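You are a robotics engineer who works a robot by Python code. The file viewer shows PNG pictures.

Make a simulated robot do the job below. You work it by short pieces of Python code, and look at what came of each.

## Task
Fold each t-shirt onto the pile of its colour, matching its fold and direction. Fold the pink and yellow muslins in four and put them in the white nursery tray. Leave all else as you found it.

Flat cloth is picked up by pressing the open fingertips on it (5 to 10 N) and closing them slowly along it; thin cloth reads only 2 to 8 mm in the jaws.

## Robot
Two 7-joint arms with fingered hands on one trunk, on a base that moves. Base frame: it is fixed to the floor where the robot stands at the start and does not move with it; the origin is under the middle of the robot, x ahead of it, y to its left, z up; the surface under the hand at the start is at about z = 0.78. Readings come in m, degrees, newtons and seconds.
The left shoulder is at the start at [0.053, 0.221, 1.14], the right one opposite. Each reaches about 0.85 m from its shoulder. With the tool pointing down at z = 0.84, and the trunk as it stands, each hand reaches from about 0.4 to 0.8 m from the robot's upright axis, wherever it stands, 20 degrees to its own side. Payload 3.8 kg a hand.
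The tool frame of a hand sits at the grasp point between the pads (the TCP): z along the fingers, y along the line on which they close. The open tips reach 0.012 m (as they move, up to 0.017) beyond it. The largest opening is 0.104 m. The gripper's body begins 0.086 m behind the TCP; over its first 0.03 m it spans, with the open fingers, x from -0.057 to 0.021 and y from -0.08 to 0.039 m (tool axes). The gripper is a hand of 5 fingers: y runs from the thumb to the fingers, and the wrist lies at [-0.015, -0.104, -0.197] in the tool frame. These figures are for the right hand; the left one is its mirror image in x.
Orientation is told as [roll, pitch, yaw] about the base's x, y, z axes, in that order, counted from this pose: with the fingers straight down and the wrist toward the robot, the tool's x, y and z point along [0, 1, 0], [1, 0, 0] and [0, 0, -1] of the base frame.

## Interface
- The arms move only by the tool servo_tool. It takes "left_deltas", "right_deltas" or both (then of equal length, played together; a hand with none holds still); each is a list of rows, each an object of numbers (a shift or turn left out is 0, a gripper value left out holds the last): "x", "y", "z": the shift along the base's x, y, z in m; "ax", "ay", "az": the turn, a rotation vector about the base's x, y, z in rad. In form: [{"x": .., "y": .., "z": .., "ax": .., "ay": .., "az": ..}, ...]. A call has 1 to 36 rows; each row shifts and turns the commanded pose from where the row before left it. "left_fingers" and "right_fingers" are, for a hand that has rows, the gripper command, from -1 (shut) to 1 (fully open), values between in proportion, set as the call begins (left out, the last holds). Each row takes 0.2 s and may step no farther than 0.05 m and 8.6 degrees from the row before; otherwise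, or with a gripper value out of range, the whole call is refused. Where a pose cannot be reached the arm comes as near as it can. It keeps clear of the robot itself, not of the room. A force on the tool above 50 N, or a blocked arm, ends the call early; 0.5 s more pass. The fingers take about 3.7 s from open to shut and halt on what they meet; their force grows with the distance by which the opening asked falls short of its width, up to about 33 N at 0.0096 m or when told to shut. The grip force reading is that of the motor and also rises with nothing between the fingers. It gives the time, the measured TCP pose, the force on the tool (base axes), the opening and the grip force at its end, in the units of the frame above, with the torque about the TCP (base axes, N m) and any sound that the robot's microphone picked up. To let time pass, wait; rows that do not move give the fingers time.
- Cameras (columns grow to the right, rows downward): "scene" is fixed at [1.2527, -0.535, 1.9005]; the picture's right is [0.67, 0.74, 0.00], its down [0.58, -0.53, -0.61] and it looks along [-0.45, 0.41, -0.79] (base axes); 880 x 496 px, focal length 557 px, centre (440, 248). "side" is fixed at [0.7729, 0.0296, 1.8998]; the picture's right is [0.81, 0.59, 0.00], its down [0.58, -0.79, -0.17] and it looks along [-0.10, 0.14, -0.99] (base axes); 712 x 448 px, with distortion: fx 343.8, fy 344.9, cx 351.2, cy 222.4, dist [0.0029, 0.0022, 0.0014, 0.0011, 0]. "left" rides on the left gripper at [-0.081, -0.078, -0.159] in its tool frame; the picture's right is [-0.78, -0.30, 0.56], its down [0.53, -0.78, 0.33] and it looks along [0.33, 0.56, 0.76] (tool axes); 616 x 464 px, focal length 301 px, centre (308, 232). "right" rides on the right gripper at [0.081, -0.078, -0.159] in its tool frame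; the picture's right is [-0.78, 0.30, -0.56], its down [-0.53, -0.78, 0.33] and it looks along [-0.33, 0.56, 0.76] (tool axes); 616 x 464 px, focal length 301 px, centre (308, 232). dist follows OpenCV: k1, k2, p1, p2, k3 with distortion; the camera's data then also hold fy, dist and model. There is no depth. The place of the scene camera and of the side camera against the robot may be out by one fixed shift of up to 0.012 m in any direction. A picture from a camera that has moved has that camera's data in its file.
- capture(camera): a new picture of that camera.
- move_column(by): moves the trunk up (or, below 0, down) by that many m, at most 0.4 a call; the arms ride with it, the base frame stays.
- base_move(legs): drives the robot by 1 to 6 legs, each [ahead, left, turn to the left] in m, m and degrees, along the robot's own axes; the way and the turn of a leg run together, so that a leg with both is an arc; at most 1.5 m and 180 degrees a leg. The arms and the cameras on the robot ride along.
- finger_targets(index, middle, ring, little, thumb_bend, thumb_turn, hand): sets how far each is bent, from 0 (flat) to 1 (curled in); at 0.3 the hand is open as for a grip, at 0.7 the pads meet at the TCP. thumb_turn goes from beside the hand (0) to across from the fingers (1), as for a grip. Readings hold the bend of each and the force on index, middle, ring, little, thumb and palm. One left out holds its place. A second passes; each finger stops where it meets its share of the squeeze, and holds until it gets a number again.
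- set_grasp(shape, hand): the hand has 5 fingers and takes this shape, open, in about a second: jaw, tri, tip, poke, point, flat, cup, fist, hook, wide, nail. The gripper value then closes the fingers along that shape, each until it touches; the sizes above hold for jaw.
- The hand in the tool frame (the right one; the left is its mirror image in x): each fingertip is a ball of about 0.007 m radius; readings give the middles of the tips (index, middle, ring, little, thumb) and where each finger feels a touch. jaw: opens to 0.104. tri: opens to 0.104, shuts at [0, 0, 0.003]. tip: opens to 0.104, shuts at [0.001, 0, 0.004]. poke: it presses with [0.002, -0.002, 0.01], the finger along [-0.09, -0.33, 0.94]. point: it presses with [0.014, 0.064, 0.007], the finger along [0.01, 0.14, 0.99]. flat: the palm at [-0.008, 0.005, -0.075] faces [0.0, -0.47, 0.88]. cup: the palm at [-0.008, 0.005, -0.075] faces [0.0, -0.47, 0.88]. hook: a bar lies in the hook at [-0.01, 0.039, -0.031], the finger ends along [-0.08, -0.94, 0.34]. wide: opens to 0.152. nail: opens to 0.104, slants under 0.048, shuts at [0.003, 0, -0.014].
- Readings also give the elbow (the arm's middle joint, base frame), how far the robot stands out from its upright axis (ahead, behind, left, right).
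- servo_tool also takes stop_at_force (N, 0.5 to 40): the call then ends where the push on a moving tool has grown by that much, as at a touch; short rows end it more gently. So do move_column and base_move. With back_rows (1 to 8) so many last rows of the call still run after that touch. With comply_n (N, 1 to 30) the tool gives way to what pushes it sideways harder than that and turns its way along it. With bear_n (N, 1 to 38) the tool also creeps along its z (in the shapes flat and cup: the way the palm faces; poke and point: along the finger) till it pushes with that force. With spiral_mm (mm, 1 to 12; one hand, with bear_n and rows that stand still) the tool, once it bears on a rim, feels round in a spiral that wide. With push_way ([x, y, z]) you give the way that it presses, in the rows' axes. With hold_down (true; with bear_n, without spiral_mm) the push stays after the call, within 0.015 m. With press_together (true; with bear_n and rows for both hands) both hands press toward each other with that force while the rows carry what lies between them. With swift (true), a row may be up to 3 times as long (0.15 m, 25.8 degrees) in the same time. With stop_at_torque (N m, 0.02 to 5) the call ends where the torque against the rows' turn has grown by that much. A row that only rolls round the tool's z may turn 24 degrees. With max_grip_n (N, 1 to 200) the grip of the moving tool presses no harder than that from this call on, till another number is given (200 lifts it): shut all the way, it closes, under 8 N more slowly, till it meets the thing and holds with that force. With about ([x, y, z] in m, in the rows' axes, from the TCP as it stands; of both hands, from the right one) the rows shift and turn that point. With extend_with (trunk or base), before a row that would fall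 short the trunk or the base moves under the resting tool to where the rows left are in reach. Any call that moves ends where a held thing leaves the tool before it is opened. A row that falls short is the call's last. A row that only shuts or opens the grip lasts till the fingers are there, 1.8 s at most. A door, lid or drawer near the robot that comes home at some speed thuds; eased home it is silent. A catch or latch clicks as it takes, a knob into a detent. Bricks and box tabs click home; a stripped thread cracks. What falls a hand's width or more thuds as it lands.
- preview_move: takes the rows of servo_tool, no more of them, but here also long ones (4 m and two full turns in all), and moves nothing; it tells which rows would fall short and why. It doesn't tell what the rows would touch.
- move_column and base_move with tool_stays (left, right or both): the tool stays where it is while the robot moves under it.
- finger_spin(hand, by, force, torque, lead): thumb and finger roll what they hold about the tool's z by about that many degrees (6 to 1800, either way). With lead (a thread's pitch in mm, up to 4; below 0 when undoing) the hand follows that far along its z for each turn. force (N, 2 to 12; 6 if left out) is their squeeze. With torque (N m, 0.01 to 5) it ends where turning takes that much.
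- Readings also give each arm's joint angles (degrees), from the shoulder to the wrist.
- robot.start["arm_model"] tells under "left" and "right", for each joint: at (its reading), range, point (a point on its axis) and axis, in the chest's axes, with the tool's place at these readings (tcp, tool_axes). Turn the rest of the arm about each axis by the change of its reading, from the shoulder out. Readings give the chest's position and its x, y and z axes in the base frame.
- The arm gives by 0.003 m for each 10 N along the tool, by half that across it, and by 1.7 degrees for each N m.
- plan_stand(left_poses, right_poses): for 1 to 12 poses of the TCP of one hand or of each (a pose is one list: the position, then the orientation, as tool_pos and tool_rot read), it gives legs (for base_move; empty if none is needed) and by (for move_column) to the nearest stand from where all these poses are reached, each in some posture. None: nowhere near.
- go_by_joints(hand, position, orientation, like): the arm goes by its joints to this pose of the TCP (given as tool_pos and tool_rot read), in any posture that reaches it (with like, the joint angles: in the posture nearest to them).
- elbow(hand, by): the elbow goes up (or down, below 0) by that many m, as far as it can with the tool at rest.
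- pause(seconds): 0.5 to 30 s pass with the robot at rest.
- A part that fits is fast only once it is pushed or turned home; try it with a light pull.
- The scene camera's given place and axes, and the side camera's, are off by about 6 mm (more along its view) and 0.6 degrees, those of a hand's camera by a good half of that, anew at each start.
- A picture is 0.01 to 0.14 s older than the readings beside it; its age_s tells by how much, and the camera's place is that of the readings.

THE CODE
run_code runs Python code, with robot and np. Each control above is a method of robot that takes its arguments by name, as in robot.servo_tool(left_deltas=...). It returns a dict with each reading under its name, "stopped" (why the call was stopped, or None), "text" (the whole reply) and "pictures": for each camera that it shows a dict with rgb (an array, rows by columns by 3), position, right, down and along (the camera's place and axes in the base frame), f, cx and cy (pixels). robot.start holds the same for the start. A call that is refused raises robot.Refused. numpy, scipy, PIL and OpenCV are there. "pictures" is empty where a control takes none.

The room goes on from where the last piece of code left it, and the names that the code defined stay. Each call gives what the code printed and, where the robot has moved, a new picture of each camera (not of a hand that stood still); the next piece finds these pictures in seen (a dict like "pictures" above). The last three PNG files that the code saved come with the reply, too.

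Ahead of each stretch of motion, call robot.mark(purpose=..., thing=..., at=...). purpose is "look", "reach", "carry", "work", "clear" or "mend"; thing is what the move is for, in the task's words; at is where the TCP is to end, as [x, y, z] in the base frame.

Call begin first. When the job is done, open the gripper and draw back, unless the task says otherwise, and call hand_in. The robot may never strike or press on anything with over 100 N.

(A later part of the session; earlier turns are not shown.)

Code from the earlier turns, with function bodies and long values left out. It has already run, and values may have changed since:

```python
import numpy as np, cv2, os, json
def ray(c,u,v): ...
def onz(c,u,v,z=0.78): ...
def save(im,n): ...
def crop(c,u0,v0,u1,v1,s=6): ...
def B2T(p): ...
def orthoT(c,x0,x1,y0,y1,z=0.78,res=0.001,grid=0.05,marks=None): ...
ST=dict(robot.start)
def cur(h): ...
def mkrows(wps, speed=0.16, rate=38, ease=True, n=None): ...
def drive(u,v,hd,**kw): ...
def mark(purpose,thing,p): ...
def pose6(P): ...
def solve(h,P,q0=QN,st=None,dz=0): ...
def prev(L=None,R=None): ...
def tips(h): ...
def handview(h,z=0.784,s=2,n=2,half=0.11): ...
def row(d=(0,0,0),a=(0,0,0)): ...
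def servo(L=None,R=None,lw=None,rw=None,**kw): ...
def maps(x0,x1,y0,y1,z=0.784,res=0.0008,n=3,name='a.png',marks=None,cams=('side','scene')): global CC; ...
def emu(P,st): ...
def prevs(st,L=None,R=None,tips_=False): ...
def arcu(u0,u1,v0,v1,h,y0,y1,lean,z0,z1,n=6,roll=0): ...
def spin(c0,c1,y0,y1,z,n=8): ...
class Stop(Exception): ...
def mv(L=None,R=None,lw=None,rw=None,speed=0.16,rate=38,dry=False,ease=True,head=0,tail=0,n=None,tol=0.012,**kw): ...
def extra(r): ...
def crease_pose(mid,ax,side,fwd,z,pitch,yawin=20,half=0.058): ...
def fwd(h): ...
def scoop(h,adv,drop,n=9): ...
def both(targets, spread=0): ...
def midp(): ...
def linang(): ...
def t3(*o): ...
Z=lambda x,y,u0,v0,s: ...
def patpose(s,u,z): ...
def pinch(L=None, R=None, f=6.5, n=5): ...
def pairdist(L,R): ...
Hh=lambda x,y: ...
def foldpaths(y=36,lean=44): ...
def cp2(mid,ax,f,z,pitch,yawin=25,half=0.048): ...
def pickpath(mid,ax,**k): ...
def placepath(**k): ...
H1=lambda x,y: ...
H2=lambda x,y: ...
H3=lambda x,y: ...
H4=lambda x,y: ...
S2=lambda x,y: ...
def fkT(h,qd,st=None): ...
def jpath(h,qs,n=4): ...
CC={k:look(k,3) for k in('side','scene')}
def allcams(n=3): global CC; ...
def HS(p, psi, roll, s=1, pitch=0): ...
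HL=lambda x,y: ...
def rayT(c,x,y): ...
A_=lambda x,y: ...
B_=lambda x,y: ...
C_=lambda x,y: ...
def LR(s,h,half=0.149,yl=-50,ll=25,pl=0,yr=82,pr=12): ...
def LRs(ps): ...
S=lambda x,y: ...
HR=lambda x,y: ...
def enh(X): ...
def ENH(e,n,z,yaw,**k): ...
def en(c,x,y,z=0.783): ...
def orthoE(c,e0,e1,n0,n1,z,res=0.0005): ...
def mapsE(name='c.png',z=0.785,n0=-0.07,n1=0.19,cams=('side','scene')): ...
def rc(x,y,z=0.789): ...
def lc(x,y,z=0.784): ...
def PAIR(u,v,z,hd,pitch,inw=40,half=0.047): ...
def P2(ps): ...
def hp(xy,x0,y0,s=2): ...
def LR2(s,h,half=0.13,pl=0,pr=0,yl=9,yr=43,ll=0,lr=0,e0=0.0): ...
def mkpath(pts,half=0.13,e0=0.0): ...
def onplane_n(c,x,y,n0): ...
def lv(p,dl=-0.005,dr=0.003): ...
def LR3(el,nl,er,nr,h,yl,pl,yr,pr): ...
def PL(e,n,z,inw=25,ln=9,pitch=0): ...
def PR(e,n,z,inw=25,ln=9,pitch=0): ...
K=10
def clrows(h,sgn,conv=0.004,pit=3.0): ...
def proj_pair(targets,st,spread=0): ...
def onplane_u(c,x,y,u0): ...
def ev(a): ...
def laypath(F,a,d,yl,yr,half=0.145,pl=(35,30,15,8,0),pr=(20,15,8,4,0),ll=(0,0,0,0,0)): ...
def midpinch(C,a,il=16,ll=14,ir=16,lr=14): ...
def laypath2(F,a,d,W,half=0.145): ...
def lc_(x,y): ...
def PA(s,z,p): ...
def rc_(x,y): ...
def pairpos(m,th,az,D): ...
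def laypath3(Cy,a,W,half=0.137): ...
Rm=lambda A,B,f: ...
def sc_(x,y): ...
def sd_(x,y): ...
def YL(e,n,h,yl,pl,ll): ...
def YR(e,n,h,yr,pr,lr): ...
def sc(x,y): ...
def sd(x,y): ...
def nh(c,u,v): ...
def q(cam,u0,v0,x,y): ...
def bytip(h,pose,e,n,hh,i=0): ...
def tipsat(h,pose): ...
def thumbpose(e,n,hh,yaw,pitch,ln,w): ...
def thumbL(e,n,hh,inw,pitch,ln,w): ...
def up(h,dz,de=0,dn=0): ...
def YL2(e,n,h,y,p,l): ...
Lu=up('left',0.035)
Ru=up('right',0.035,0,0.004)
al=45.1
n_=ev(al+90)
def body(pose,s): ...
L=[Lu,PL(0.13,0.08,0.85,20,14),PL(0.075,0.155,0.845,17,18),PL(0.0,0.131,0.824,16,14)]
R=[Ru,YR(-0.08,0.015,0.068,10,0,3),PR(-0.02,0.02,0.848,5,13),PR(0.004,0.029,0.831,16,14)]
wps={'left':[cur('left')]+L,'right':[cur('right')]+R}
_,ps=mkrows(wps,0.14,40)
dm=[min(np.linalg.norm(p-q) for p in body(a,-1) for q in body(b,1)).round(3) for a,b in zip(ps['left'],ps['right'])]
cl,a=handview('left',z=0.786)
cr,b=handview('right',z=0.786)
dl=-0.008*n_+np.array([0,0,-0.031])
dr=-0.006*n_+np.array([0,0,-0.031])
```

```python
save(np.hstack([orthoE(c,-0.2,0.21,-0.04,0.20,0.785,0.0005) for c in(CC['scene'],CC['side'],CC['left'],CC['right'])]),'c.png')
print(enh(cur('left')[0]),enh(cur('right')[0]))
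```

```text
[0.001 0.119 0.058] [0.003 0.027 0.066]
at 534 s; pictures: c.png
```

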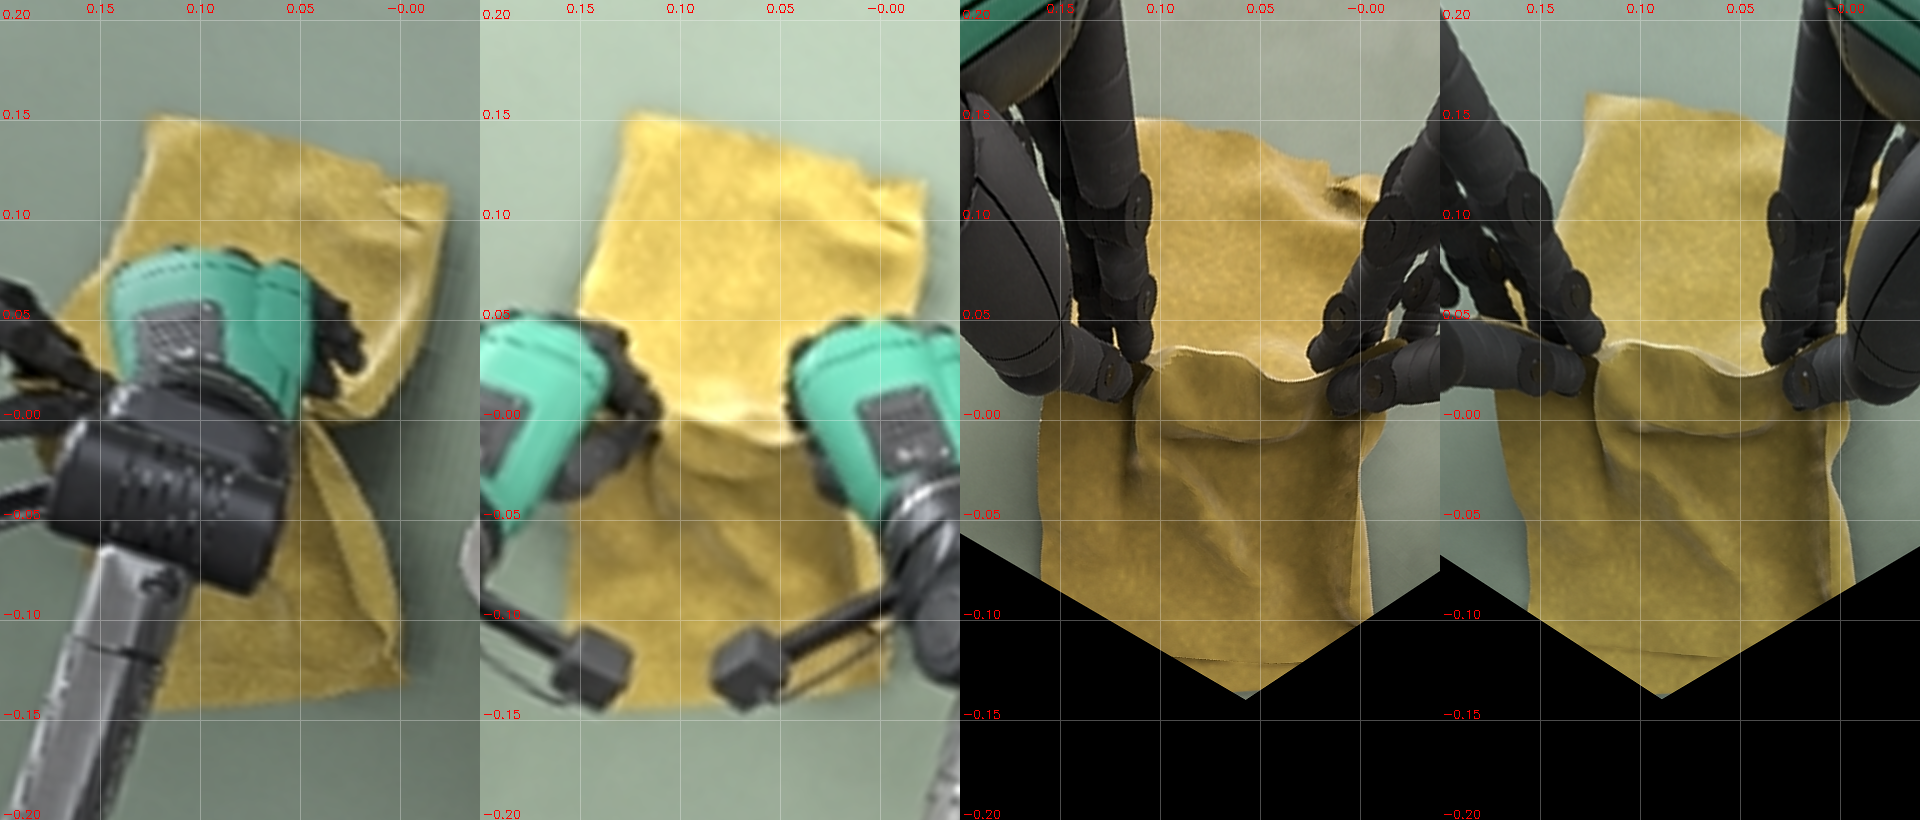

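```python
m=(cur('left')[0]+cur('right')[0])/2;print(m.round(3))
L,R=both([(m[0],m[1],0.905,0,0),(m[0]+0.003,m[1]-0.002,0.97,-6,2),(0.745,-0.042,1.022,-al,14)],spread=0.003)
mark('carry','yellow muslin',R[-1])
mv(L,R,speed=0.11,rate=32)
print(ST['left_gripper_force'],ST['right_gripper_force'])
allcams()
save(np.hstack([crop(CC['left'],200,100,616,464,2),crop(CC['right'],0,100,416,464,2)]),'a.png')
save(np.hstack([crop(CC['scene'],420,160,600,300,5.5),crop(CC['side'],290,175,430,303,6)[:768].copy()] if False else [crop(CC['scene'],420,160,600,300,6)]),'b.png')
```

```text
[ 0.719 -0.023  0.843]
t 537.3 stopped: None
  left [0.7447 0.005  1.0184] [ -9.2 -20.3 -16.6] w 0.0 F [-0.1, 0.3, 0.5] ff [0.0, 0.0, 0.0, 0.1, 0.0, 0.1] q [66, 33, -46, 103, 40, -66, 38]
  right [ 0.7456 -0.0895  1.026 ] [  9.6 -20.4  16.4] w 0.0 F [0.1, 0.6, -0.1] ff [0.0, 0.0, 0.1, 0.1, 0.0, 0.1] q [106, 44, -94, 102, 54, -45, 62]
19.8 19.9
at 539 s; pictures: scene, right, left, side, a.png, b.png
```

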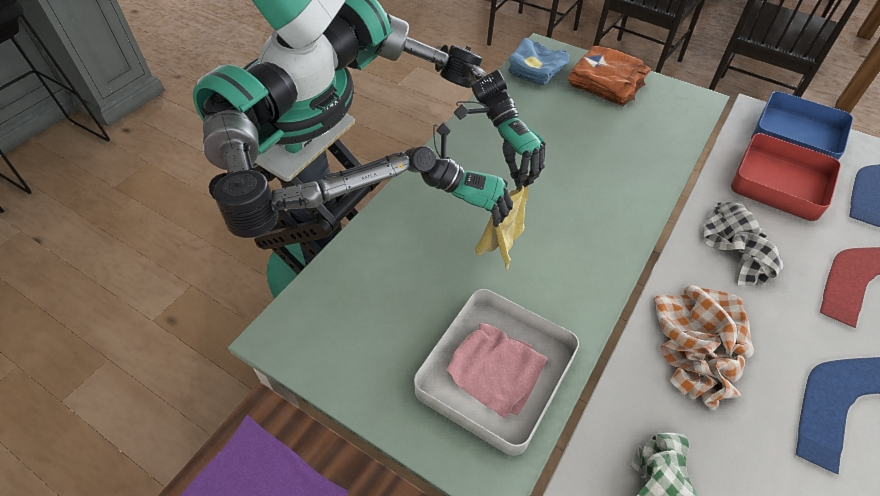

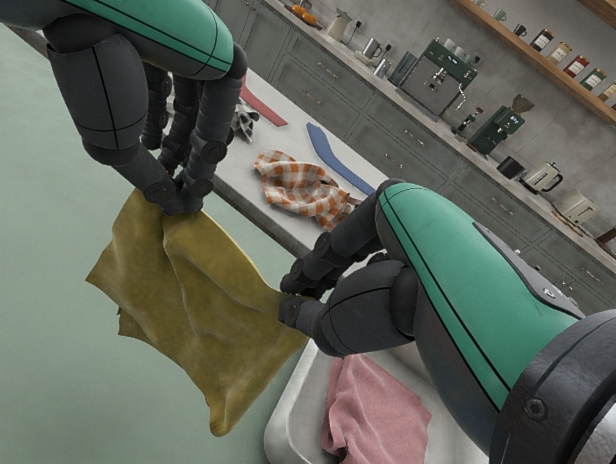

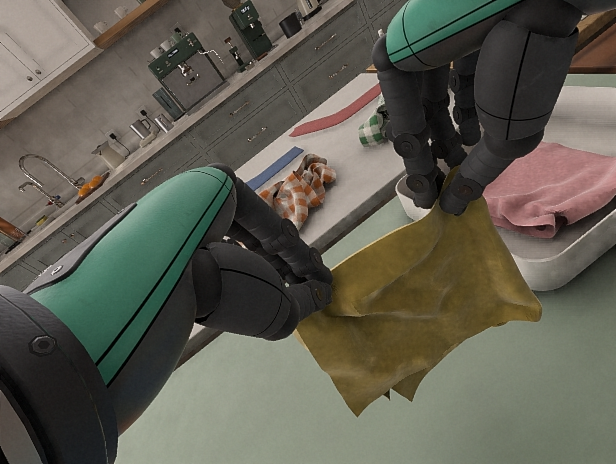

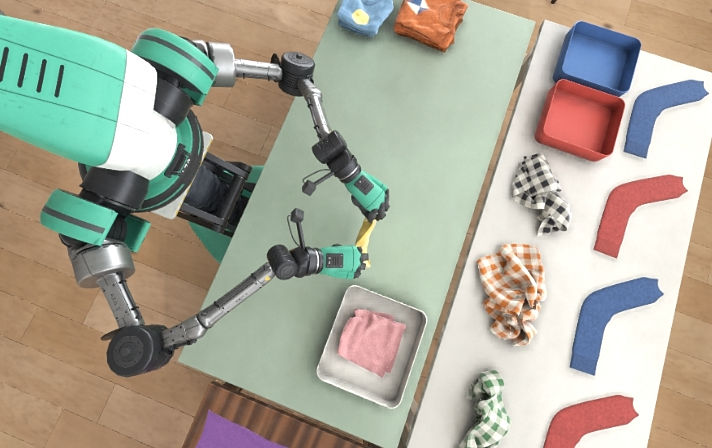

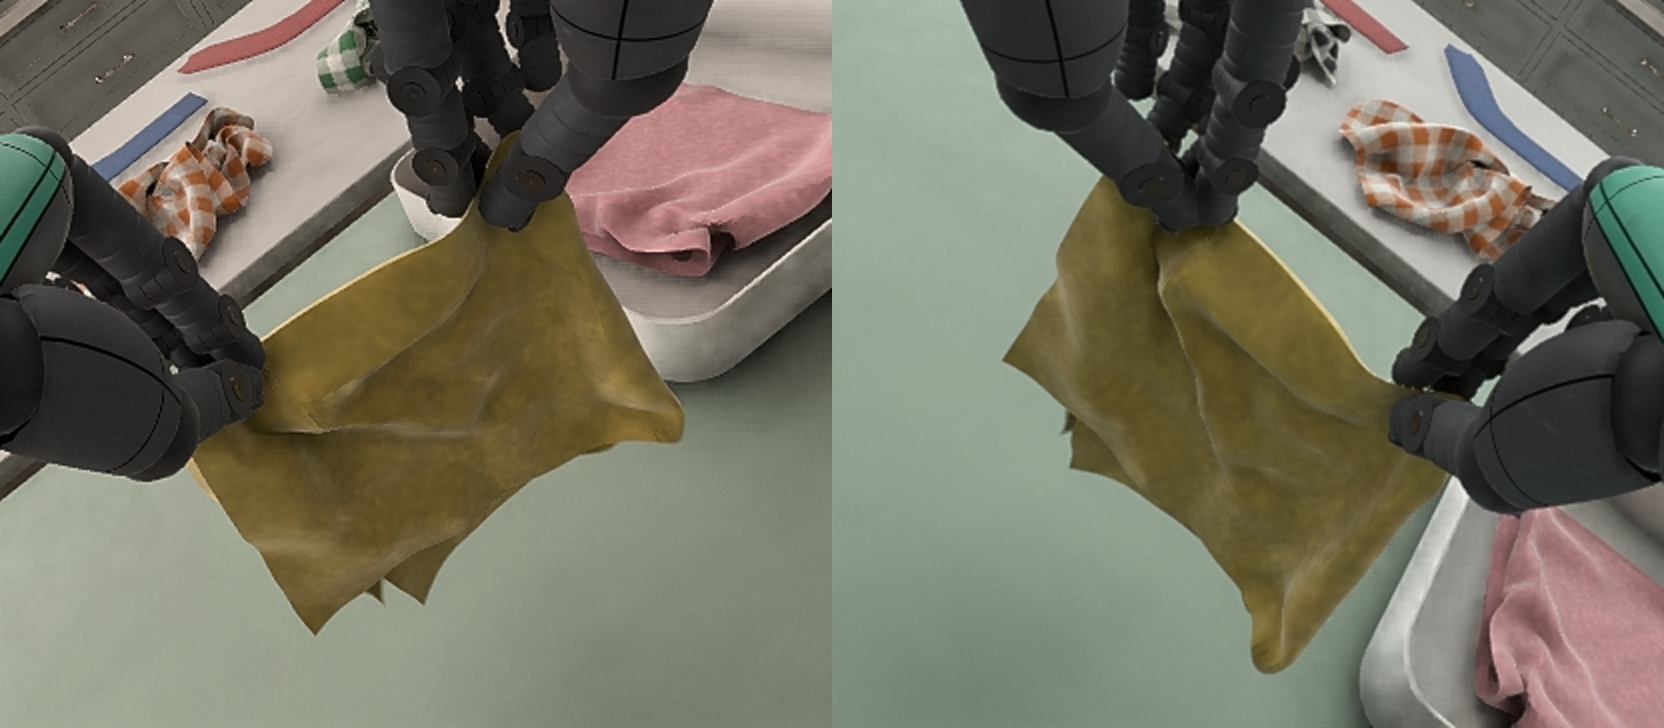

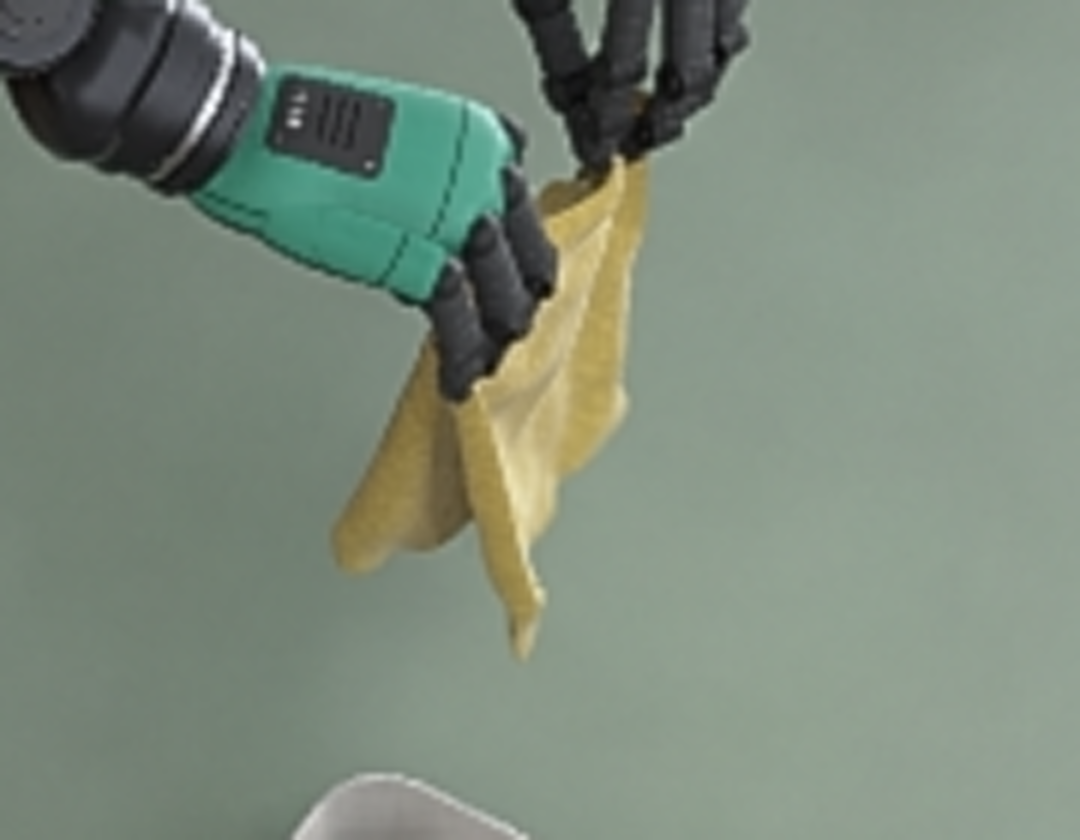

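```python
m=(cur('left')[0]+cur('right')[0])/2;print('mid',m.round(3))
def lq(x,y): return (CC['left'],200+(x+.5)/2-.5,100+(y+.5)/2-.5)
def rq(x,y): return (CC['right'],(x-832+.5)/2-.5,100+(y+.5)/2-.5)
def sq(x,y): return (CC['scene'],420+(x+.5)/6-.5,160+(y+.5)/6-.5)
for nm,o in [('near crease corner',(lq(680,432),rq(1272,668),sq(350,568))),('near upper free corner',(lq(315,634),rq(1003,360))),('near lower free corner',(lq(424,603),rq(1071,467))),('3rd',(lq(383,602),rq(1062,432)))]:
    X=t3(*o);print('   ',nm,(X-m).round(3))
p,d=ray(*sq(522,660));p=B2T(p);d=B2T(d)
print([(p+d*(v-p[1])/d[1]-m).round(3).tolist() for v in m[1]+np.array([-0.06,-0.07,-0.08,-0.09])])
save(np.hstack([orthoT(CC[k],0.72,1.04,-0.49,-0.14,z=0.793,res=0.0005) for k in('side','scene')]),'c.png')
```

```text
mid [ 0.745 -0.042  1.022]
[ 0.712 -0.118  0.869] [[-6.3, -0.9], [0.4, 4.0], [-0.6, -0.2]]
    near crease corner [-0.033 -0.076 -0.153]
[0.718 0.043 0.912] [[-1.8, -3.0], [-2.7, 2.1]]
    near upper free corner [-0.027  0.085 -0.11 ]
[0.722 0.005 0.866] [[-2.2, -3.3], [-3.0, 2.6]]
    near lower free corner [-0.023  0.048 -0.156]
[0.73  0.019 0.87 ] [[-1.5, -2.3], [-2.1, 1.8]]
    3rd [-0.015  0.062 -0.152]
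[[0.039, -0.06, -0.181], [0.043, -0.07, -0.166], [0.046, -0.08, -0.152], [0.05, -0.09, -0.138]]
at 539 s; pictures: c.png
```

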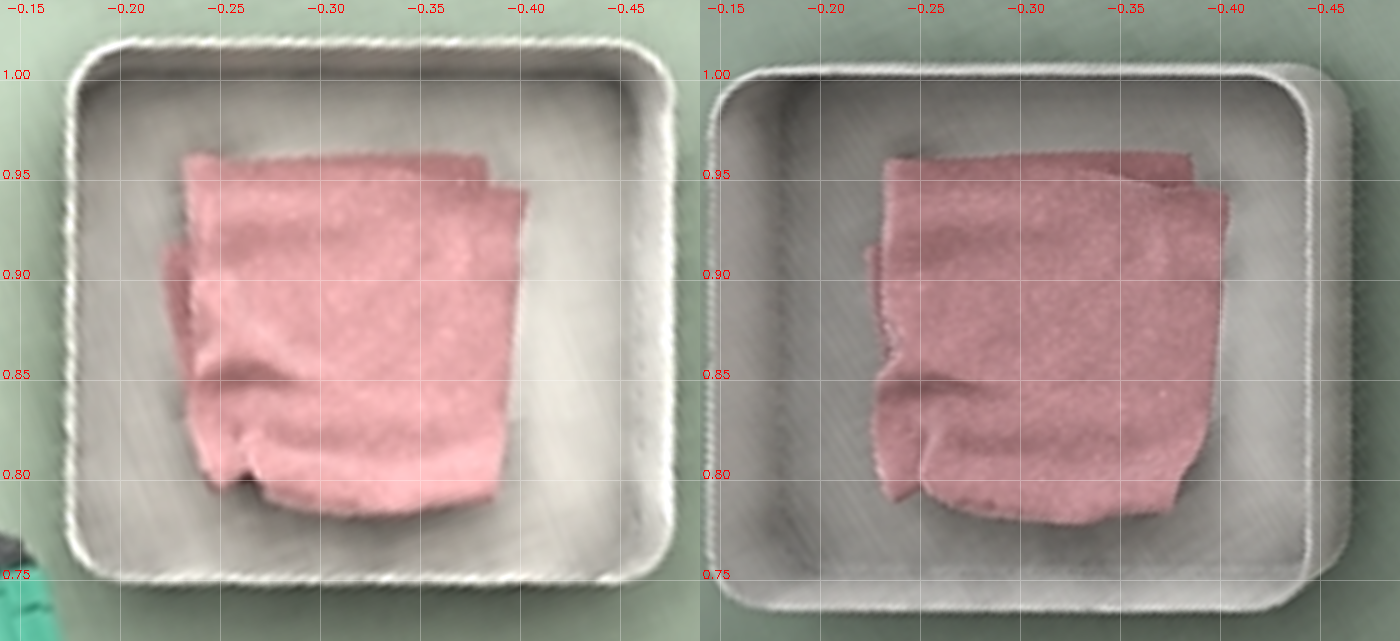

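```python
mark('carry','yellow muslin',np.array([0.955,-0.364,0.975]))
drive(0.118,-0.318,0)
m=(cur('left')[0]+cur('right')[0])/2;print('mid',m.round(3))
L,R=both([(0.85,-0.316,1.022,-1,14),(0.935,-0.316,0.997,-1,22),(0.955,-0.316,0.972,-1,24)])
mv(L,R,speed=0.12,rate=25)
print(ST['left_gripper_force'],ST['right_gripper_force'])
allcams()
save(np.hstack([crop(CC['left'],200,100,616,464,2),crop(CC['right'],0,100,416,464,2)]),'a.png')
save(np.hstack([crop(CC['scene'],430,270,600,440,5),crop(CC['side'],310,270,450,410,6.07)[:850]]),'b.png')
```

```text
stand [ 0.109 -0.314 -0.35 ]
t 541.2 stopped: None
  left [ 0.7365 -0.2746  1.0186] [ -9.2 -20.3 -17. ] w 0.0 F [-0.5, 0.6, 0.2] ff [0.0, 0.1, 0.0, 0.0, 0.1, 0.0] q [66, 33, -46, 103, 40, -66, 38]
  right [ 0.7365 -0.3696  1.0257] [  9.6 -20.4  15.9] w 0.0 F [0.3, 0.8, 0.1] ff [0.0, 0.1, 0.0, 0.0, 0.0, 0.1] q [106, 44, -94, 102, 54, -44, 62]
mid [ 0.737 -0.322  1.022]
t 544.5 stopped: None
  left [ 0.9574 -0.2668  0.9686] [  0.1 -43.1 -23. ] w 0.0 F [-0.3, 1.1, -0.1] ff [0.0, 0.0, 0.0, 0.0, 0.1, 0.1] q [81, 8, -60, 30, 83, -9, -25]
  right [ 0.9526 -0.3621  0.9751] [  0.7 -43.1  20. ] w 0.0 F [0.4, -0.2, -0.2] ff [0.0, 0.0, 0.1, 0.0, 0.0, 0.0] q [89, 9, -87, 34, 25, -5, 60]
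20.0 20.1
at 545 s; pictures: scene, right, left, side, a.png, b.png
```

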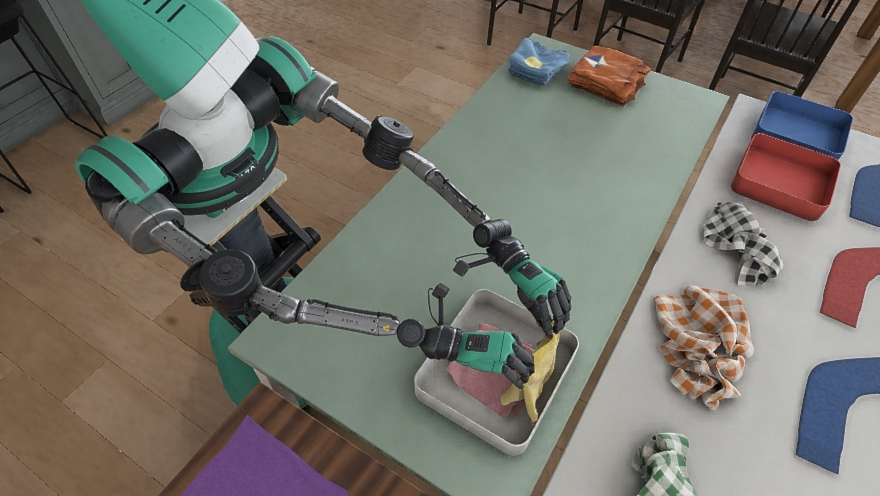

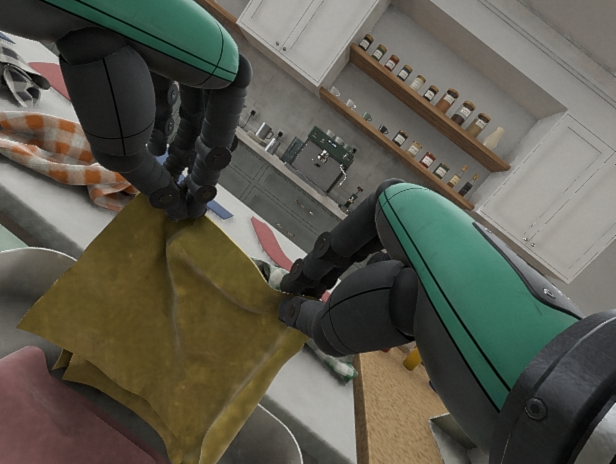

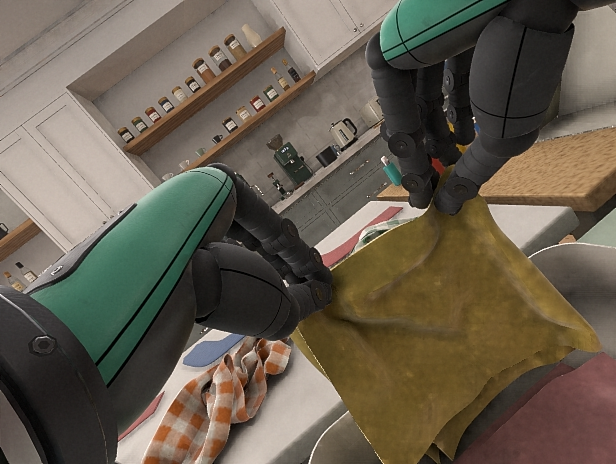

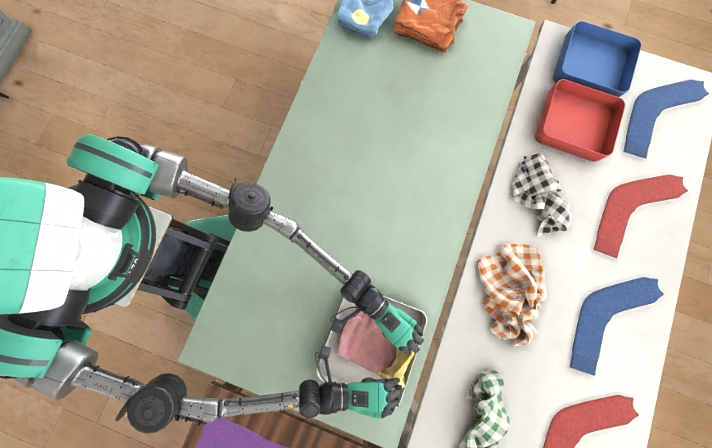

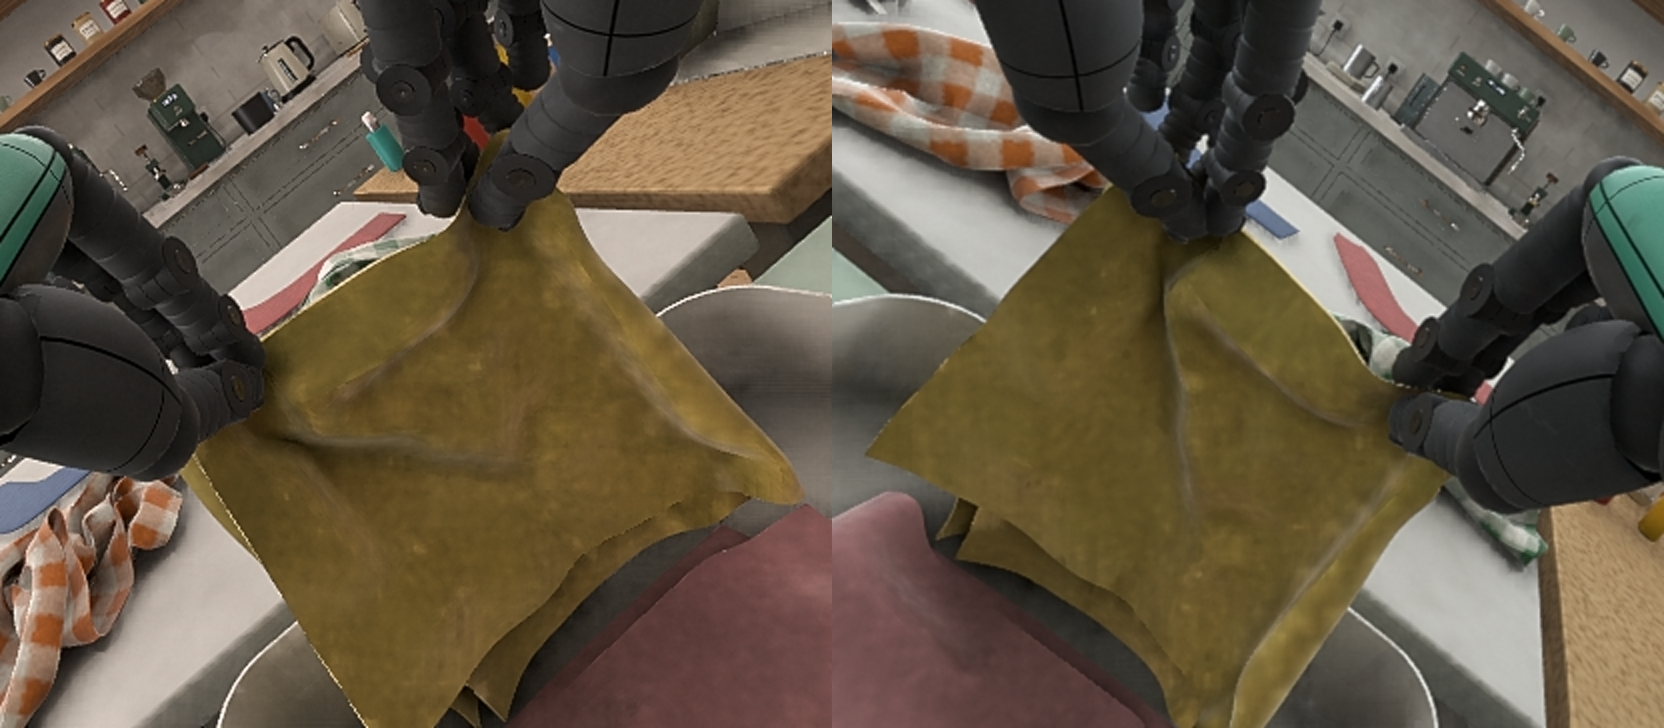

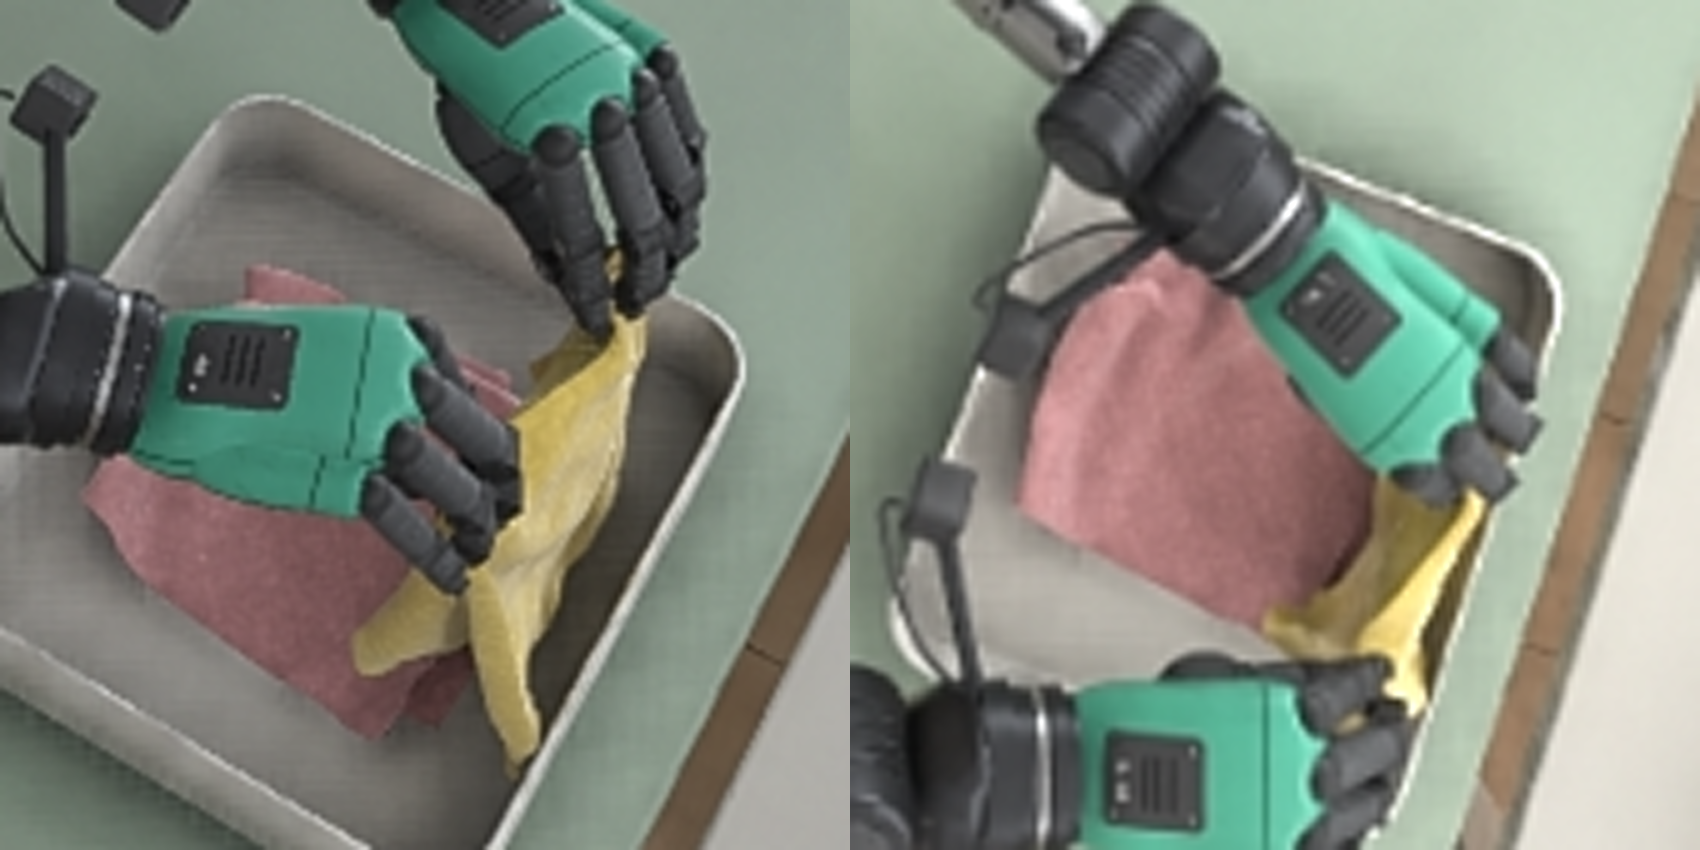

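```python
m=(cur('left')[0]+cur('right')[0])/2;print('mid',m.round(3))
def sq(x,y): return (CC['scene'],430+(x+.5)/5-.5,270+(y+.5)/5-.5)
def dq(x,y): return (CC['side'],310+(x-850+.5)/6.07-.5,270+(y+.5)/6.07-.5)
for nm,o in [('near crease corner',(lq(800,498),sq(360,668),dq(1268,622))),('far crease corner',(sq(515,775),dq(1420,712))),('near upper free corner',(rq(866,455),sq(530,370))),('near lower free corner',(lq(505,720),rq(957,560))),('3rd',(lq(480,728),rq(936,539)))]:
    X=t3(*o);print('   ',nm,(X-m).round(3))
```

```text
mid [ 0.955 -0.314  0.972]
[ 0.928 -0.388  0.821] [[7.2, 1.9], [0.7, -0.8], [0.7, 0.5]]
    near crease corner [-0.027 -0.074 -0.151]
[ 1.004 -0.399  0.83 ] [[1.6, 0.1], [-1.1, 0.0]]
    far crease corner [ 0.049 -0.085 -0.142]
[ 0.929 -0.241  0.846] [[2.8, 5.4], [0.8, -1.6]]
    near upper free corner [-0.026  0.073 -0.126]
[ 0.96  -0.266  0.796] [[-1.7, -2.3], [-2.2, 1.9]]
    near lower free corner [ 0.005  0.048 -0.176]
[ 0.956 -0.258  0.804] [[-0.7, -1.0], [-0.9, 0.8]]
    3rd [ 0.001  0.057 -0.167]
at 545 s; pictures: none, as the robot has not moved
```

```python
L,R=both([(0.963,-0.316,0.958,2,0.5),(0.960,-0.316,0.944,3,0.5),(0.935,-0.316,0.941,3,0),(0.903,-0.316,0.931,3,-1)])
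ok=mv(L,R,dry=True)
if not ok:
    L,R=both([(0.956,-0.316,0.958,2,1),(0.953,-0.316,0.944,3,1),(0.930,-0.316,0.941,3,0),(0.899,-0.316,0.931,3,-1)])
mark('carry','yellow muslin',R[-1])
mv(L,R,speed=0.06,rate=20)
allcams()
save(np.hstack([crop(CC['left'],200,100,616,464,2),crop(CC['right'],0,100,416,464,2)]),'a.png')
save(np.hstack([crop(CC['scene'],430,270,600,440,5),crop(CC['side'],310,270,450,410,6.07)[:850]]),'b.png')
```

```text
rows 5 every row is in reach
rows 9 right hand would fall short: row 3 (row 3: the arm is stretched; short by 0.014 m and 1.0 degrees; another posture of the arm reaches the last pose; with extend_with the robot looks for a place from which the rows are in reach)
Traceback (most recent call last):
  File "code258", line 6, in <module>
    mv(L,R,speed=0.06,rate=20)
    ~~^^^^^^^^^^^^^^^^^^^^^^^^
  File "code47", line 20, in mv
    raise Stop('not in reach, nothing moved')
Stop: not in reach, nothing moved
at 545 s; pictures: scene, side
```

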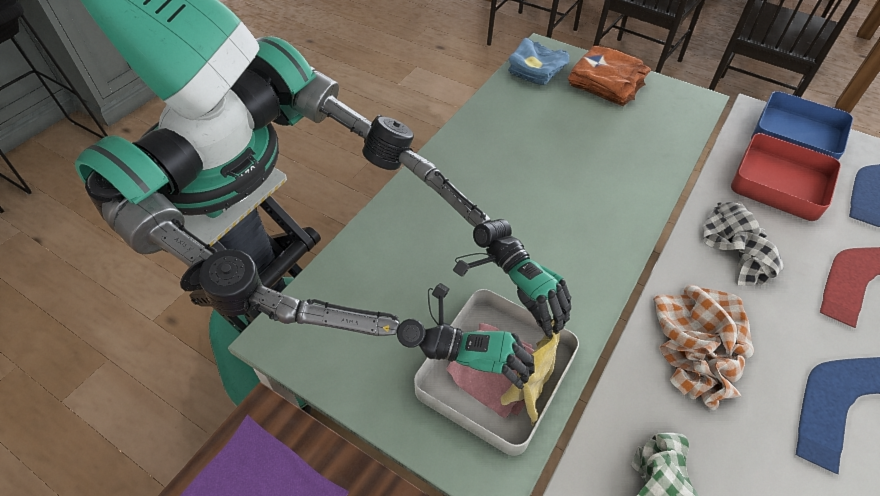

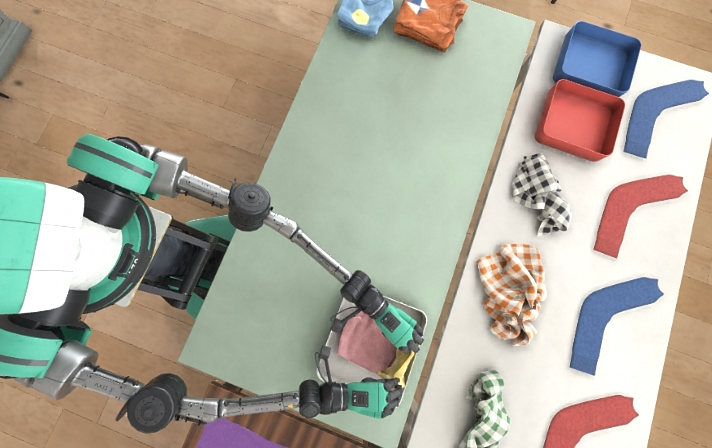

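```python
L,R=both([(0.957,-0.316,0.958,2,2),(0.955,-0.316,0.944,2.5,3),(0.932,-0.316,0.941,3,2),(0.900,-0.316,0.931,3,0)])
mark('carry','yellow muslin',R[-1])
mv(L,R,speed=0.06,rate=20)
allcams()
save(np.hstack([crop(CC['left'],200,100,616,464,2),crop(CC['right'],0,100,416,464,2)]),'a.png')
save(np.hstack([crop(CC['scene'],430,270,600,440,5),crop(CC['side'],310,270,450,410,6.07)[:850]]),'b.png')
```

```text
t 547.5 stopped: None
  left [ 0.9004 -0.2689  0.9275] [  0.1 -43.2 -20. ] w 0.0 F [-0.4, 1.1, -0.4] ff [0.0, 0.0, 0.0, 0.0, 0.1, 0.1] q [54, 6, -26, 61, 22, -22, 0]
  right [ 0.9006 -0.364   0.9349] [  0.6 -43.3  22.8] w 0.0 F [0.3, -0.2, -0.1] ff [0.1, 0.1, 0.0, 0.1, 0.1, 0.1] q [72, 20, -66, 59, 14, -13, 50]
at 548 s; pictures: scene, right, left, side, a.png, b.png
```

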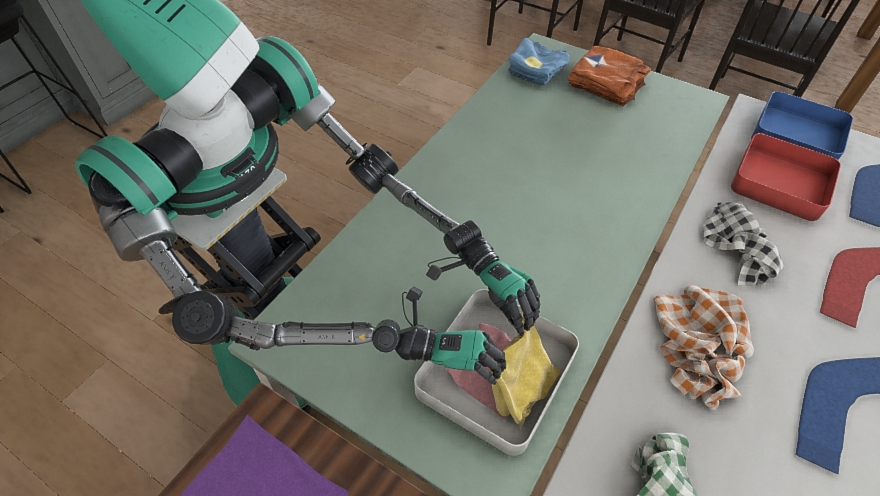

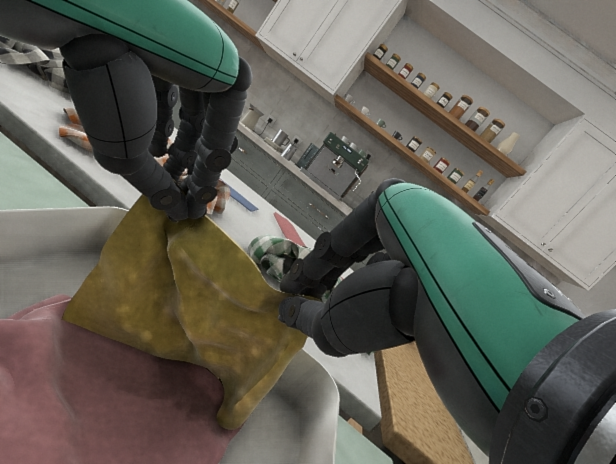

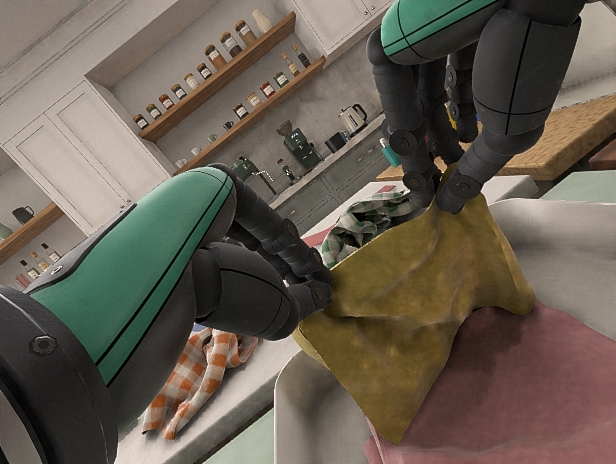

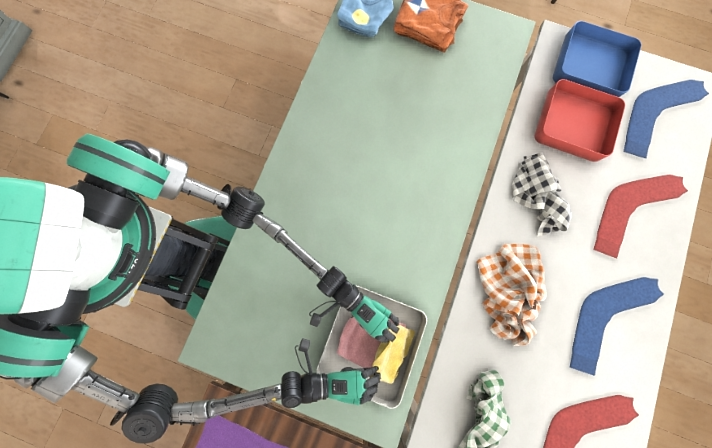

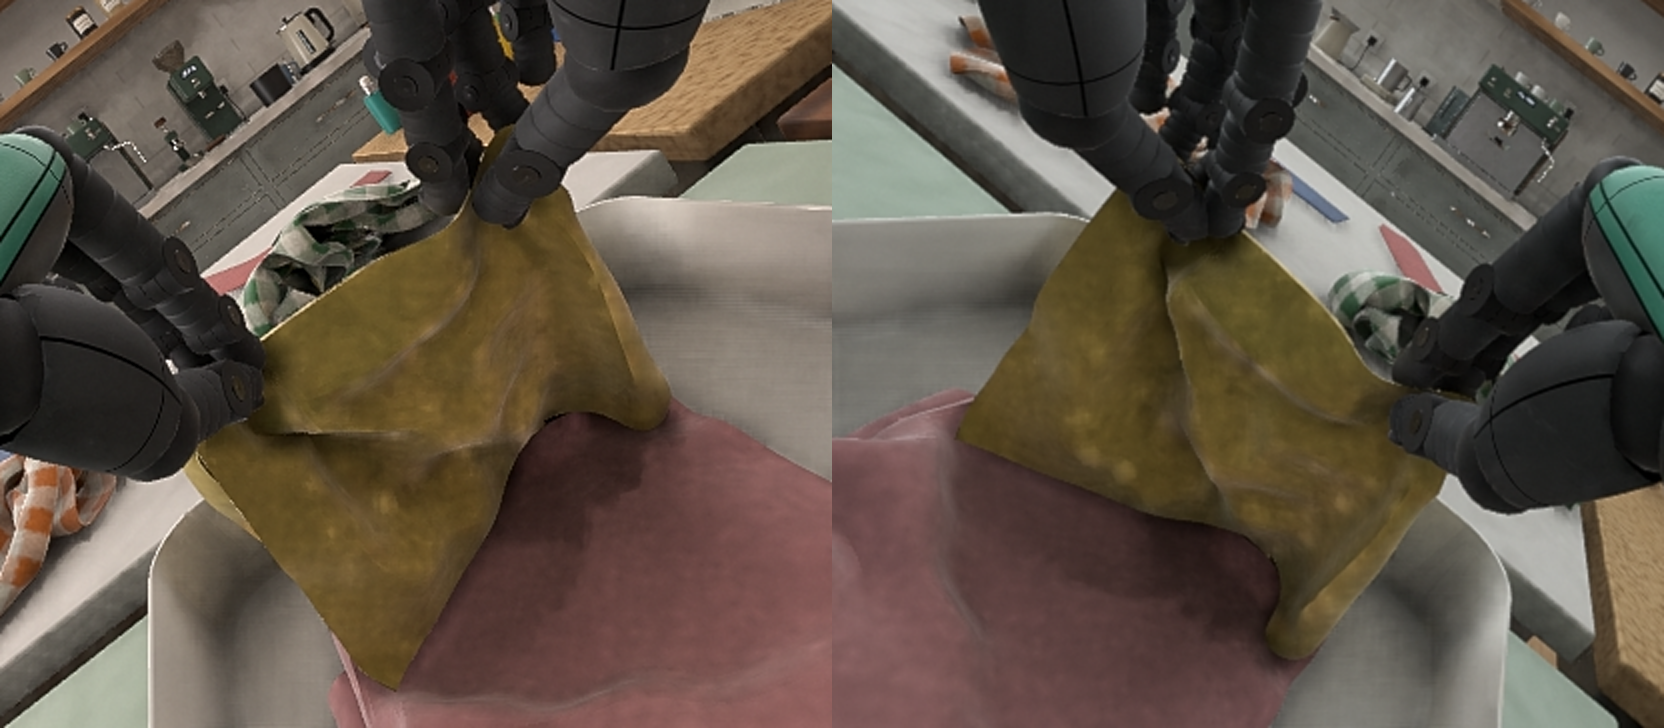

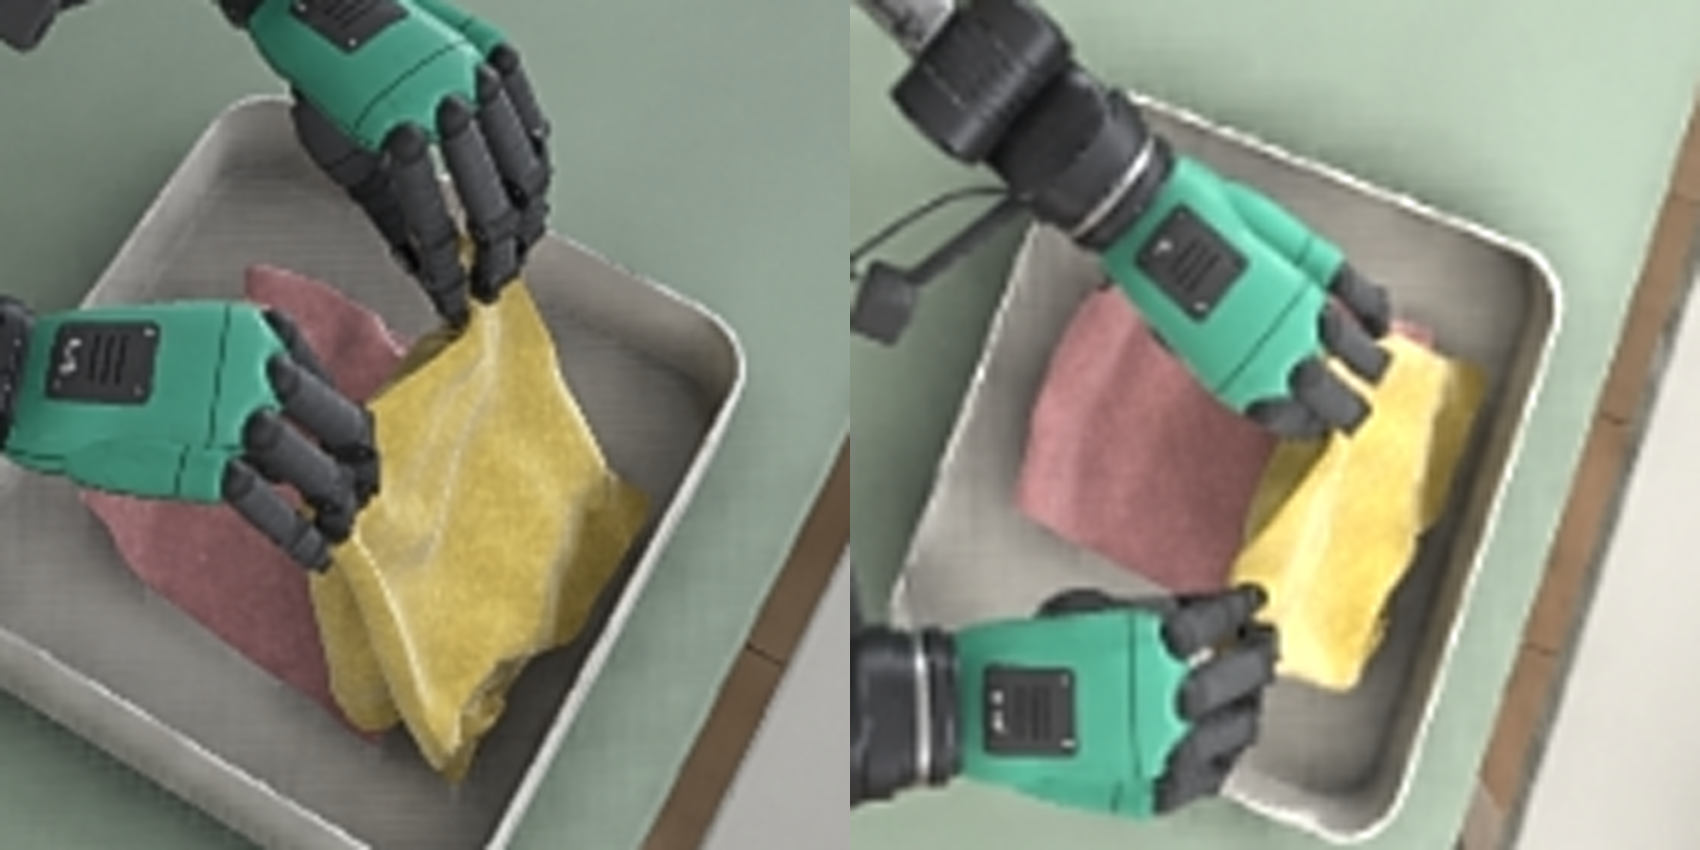

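```python
m=(cur('left')[0]+cur('right')[0])/2;print('mid',m.round(3))
for nm,o in [('near crease corner',(lq(650,428),rq(1295,657),sq(372,728))),('near upper free corner',(lq(394,690),rq(957,438))),('pink ref',(lq(670,397),sq(372,742)))]:
    X=t3(*o);print('   ',nm,(X-m).round(3))
for z in(0.797,0.81):
    print(z,B2T(onz(*lq(394,690),z)).round(3),B2T(onz(*rq(957,438),z)).round(3),B2T(onz(*rq(1100,497),z)).round(3),B2T(onz(*rq(1250,535),z)).round(3))
```

```text
mid [ 0.9   -0.316  0.931]
[ 0.941 -0.392  0.781] [[2.5, -4.9], [-4.9, 2.0], [1.2, -0.3]]
    near crease corner [ 0.04  -0.076 -0.15 ]
[ 0.898 -0.245  0.801] [[-1.8, -2.9], [-2.7, 2.1]]
    near upper free corner [-0.002  0.072 -0.13 ]
[ 0.942 -0.402  0.785] [[-1.5, 0.1], [-0.5, 0.2]]
    pink ref [ 0.041 -0.086 -0.147]
0.797 [ 0.899 -0.244  0.797] [ 0.905 -0.242  0.797] [ 0.926 -0.292  0.797] [ 0.964 -0.347  0.797]
0.81 [ 0.887 -0.247  0.81 ] [ 0.892 -0.249  0.81 ] [ 0.913 -0.296  0.81 ] [ 0.948 -0.348  0.81 ]
at 548 s; pictures: none, as the robot has not moved
```

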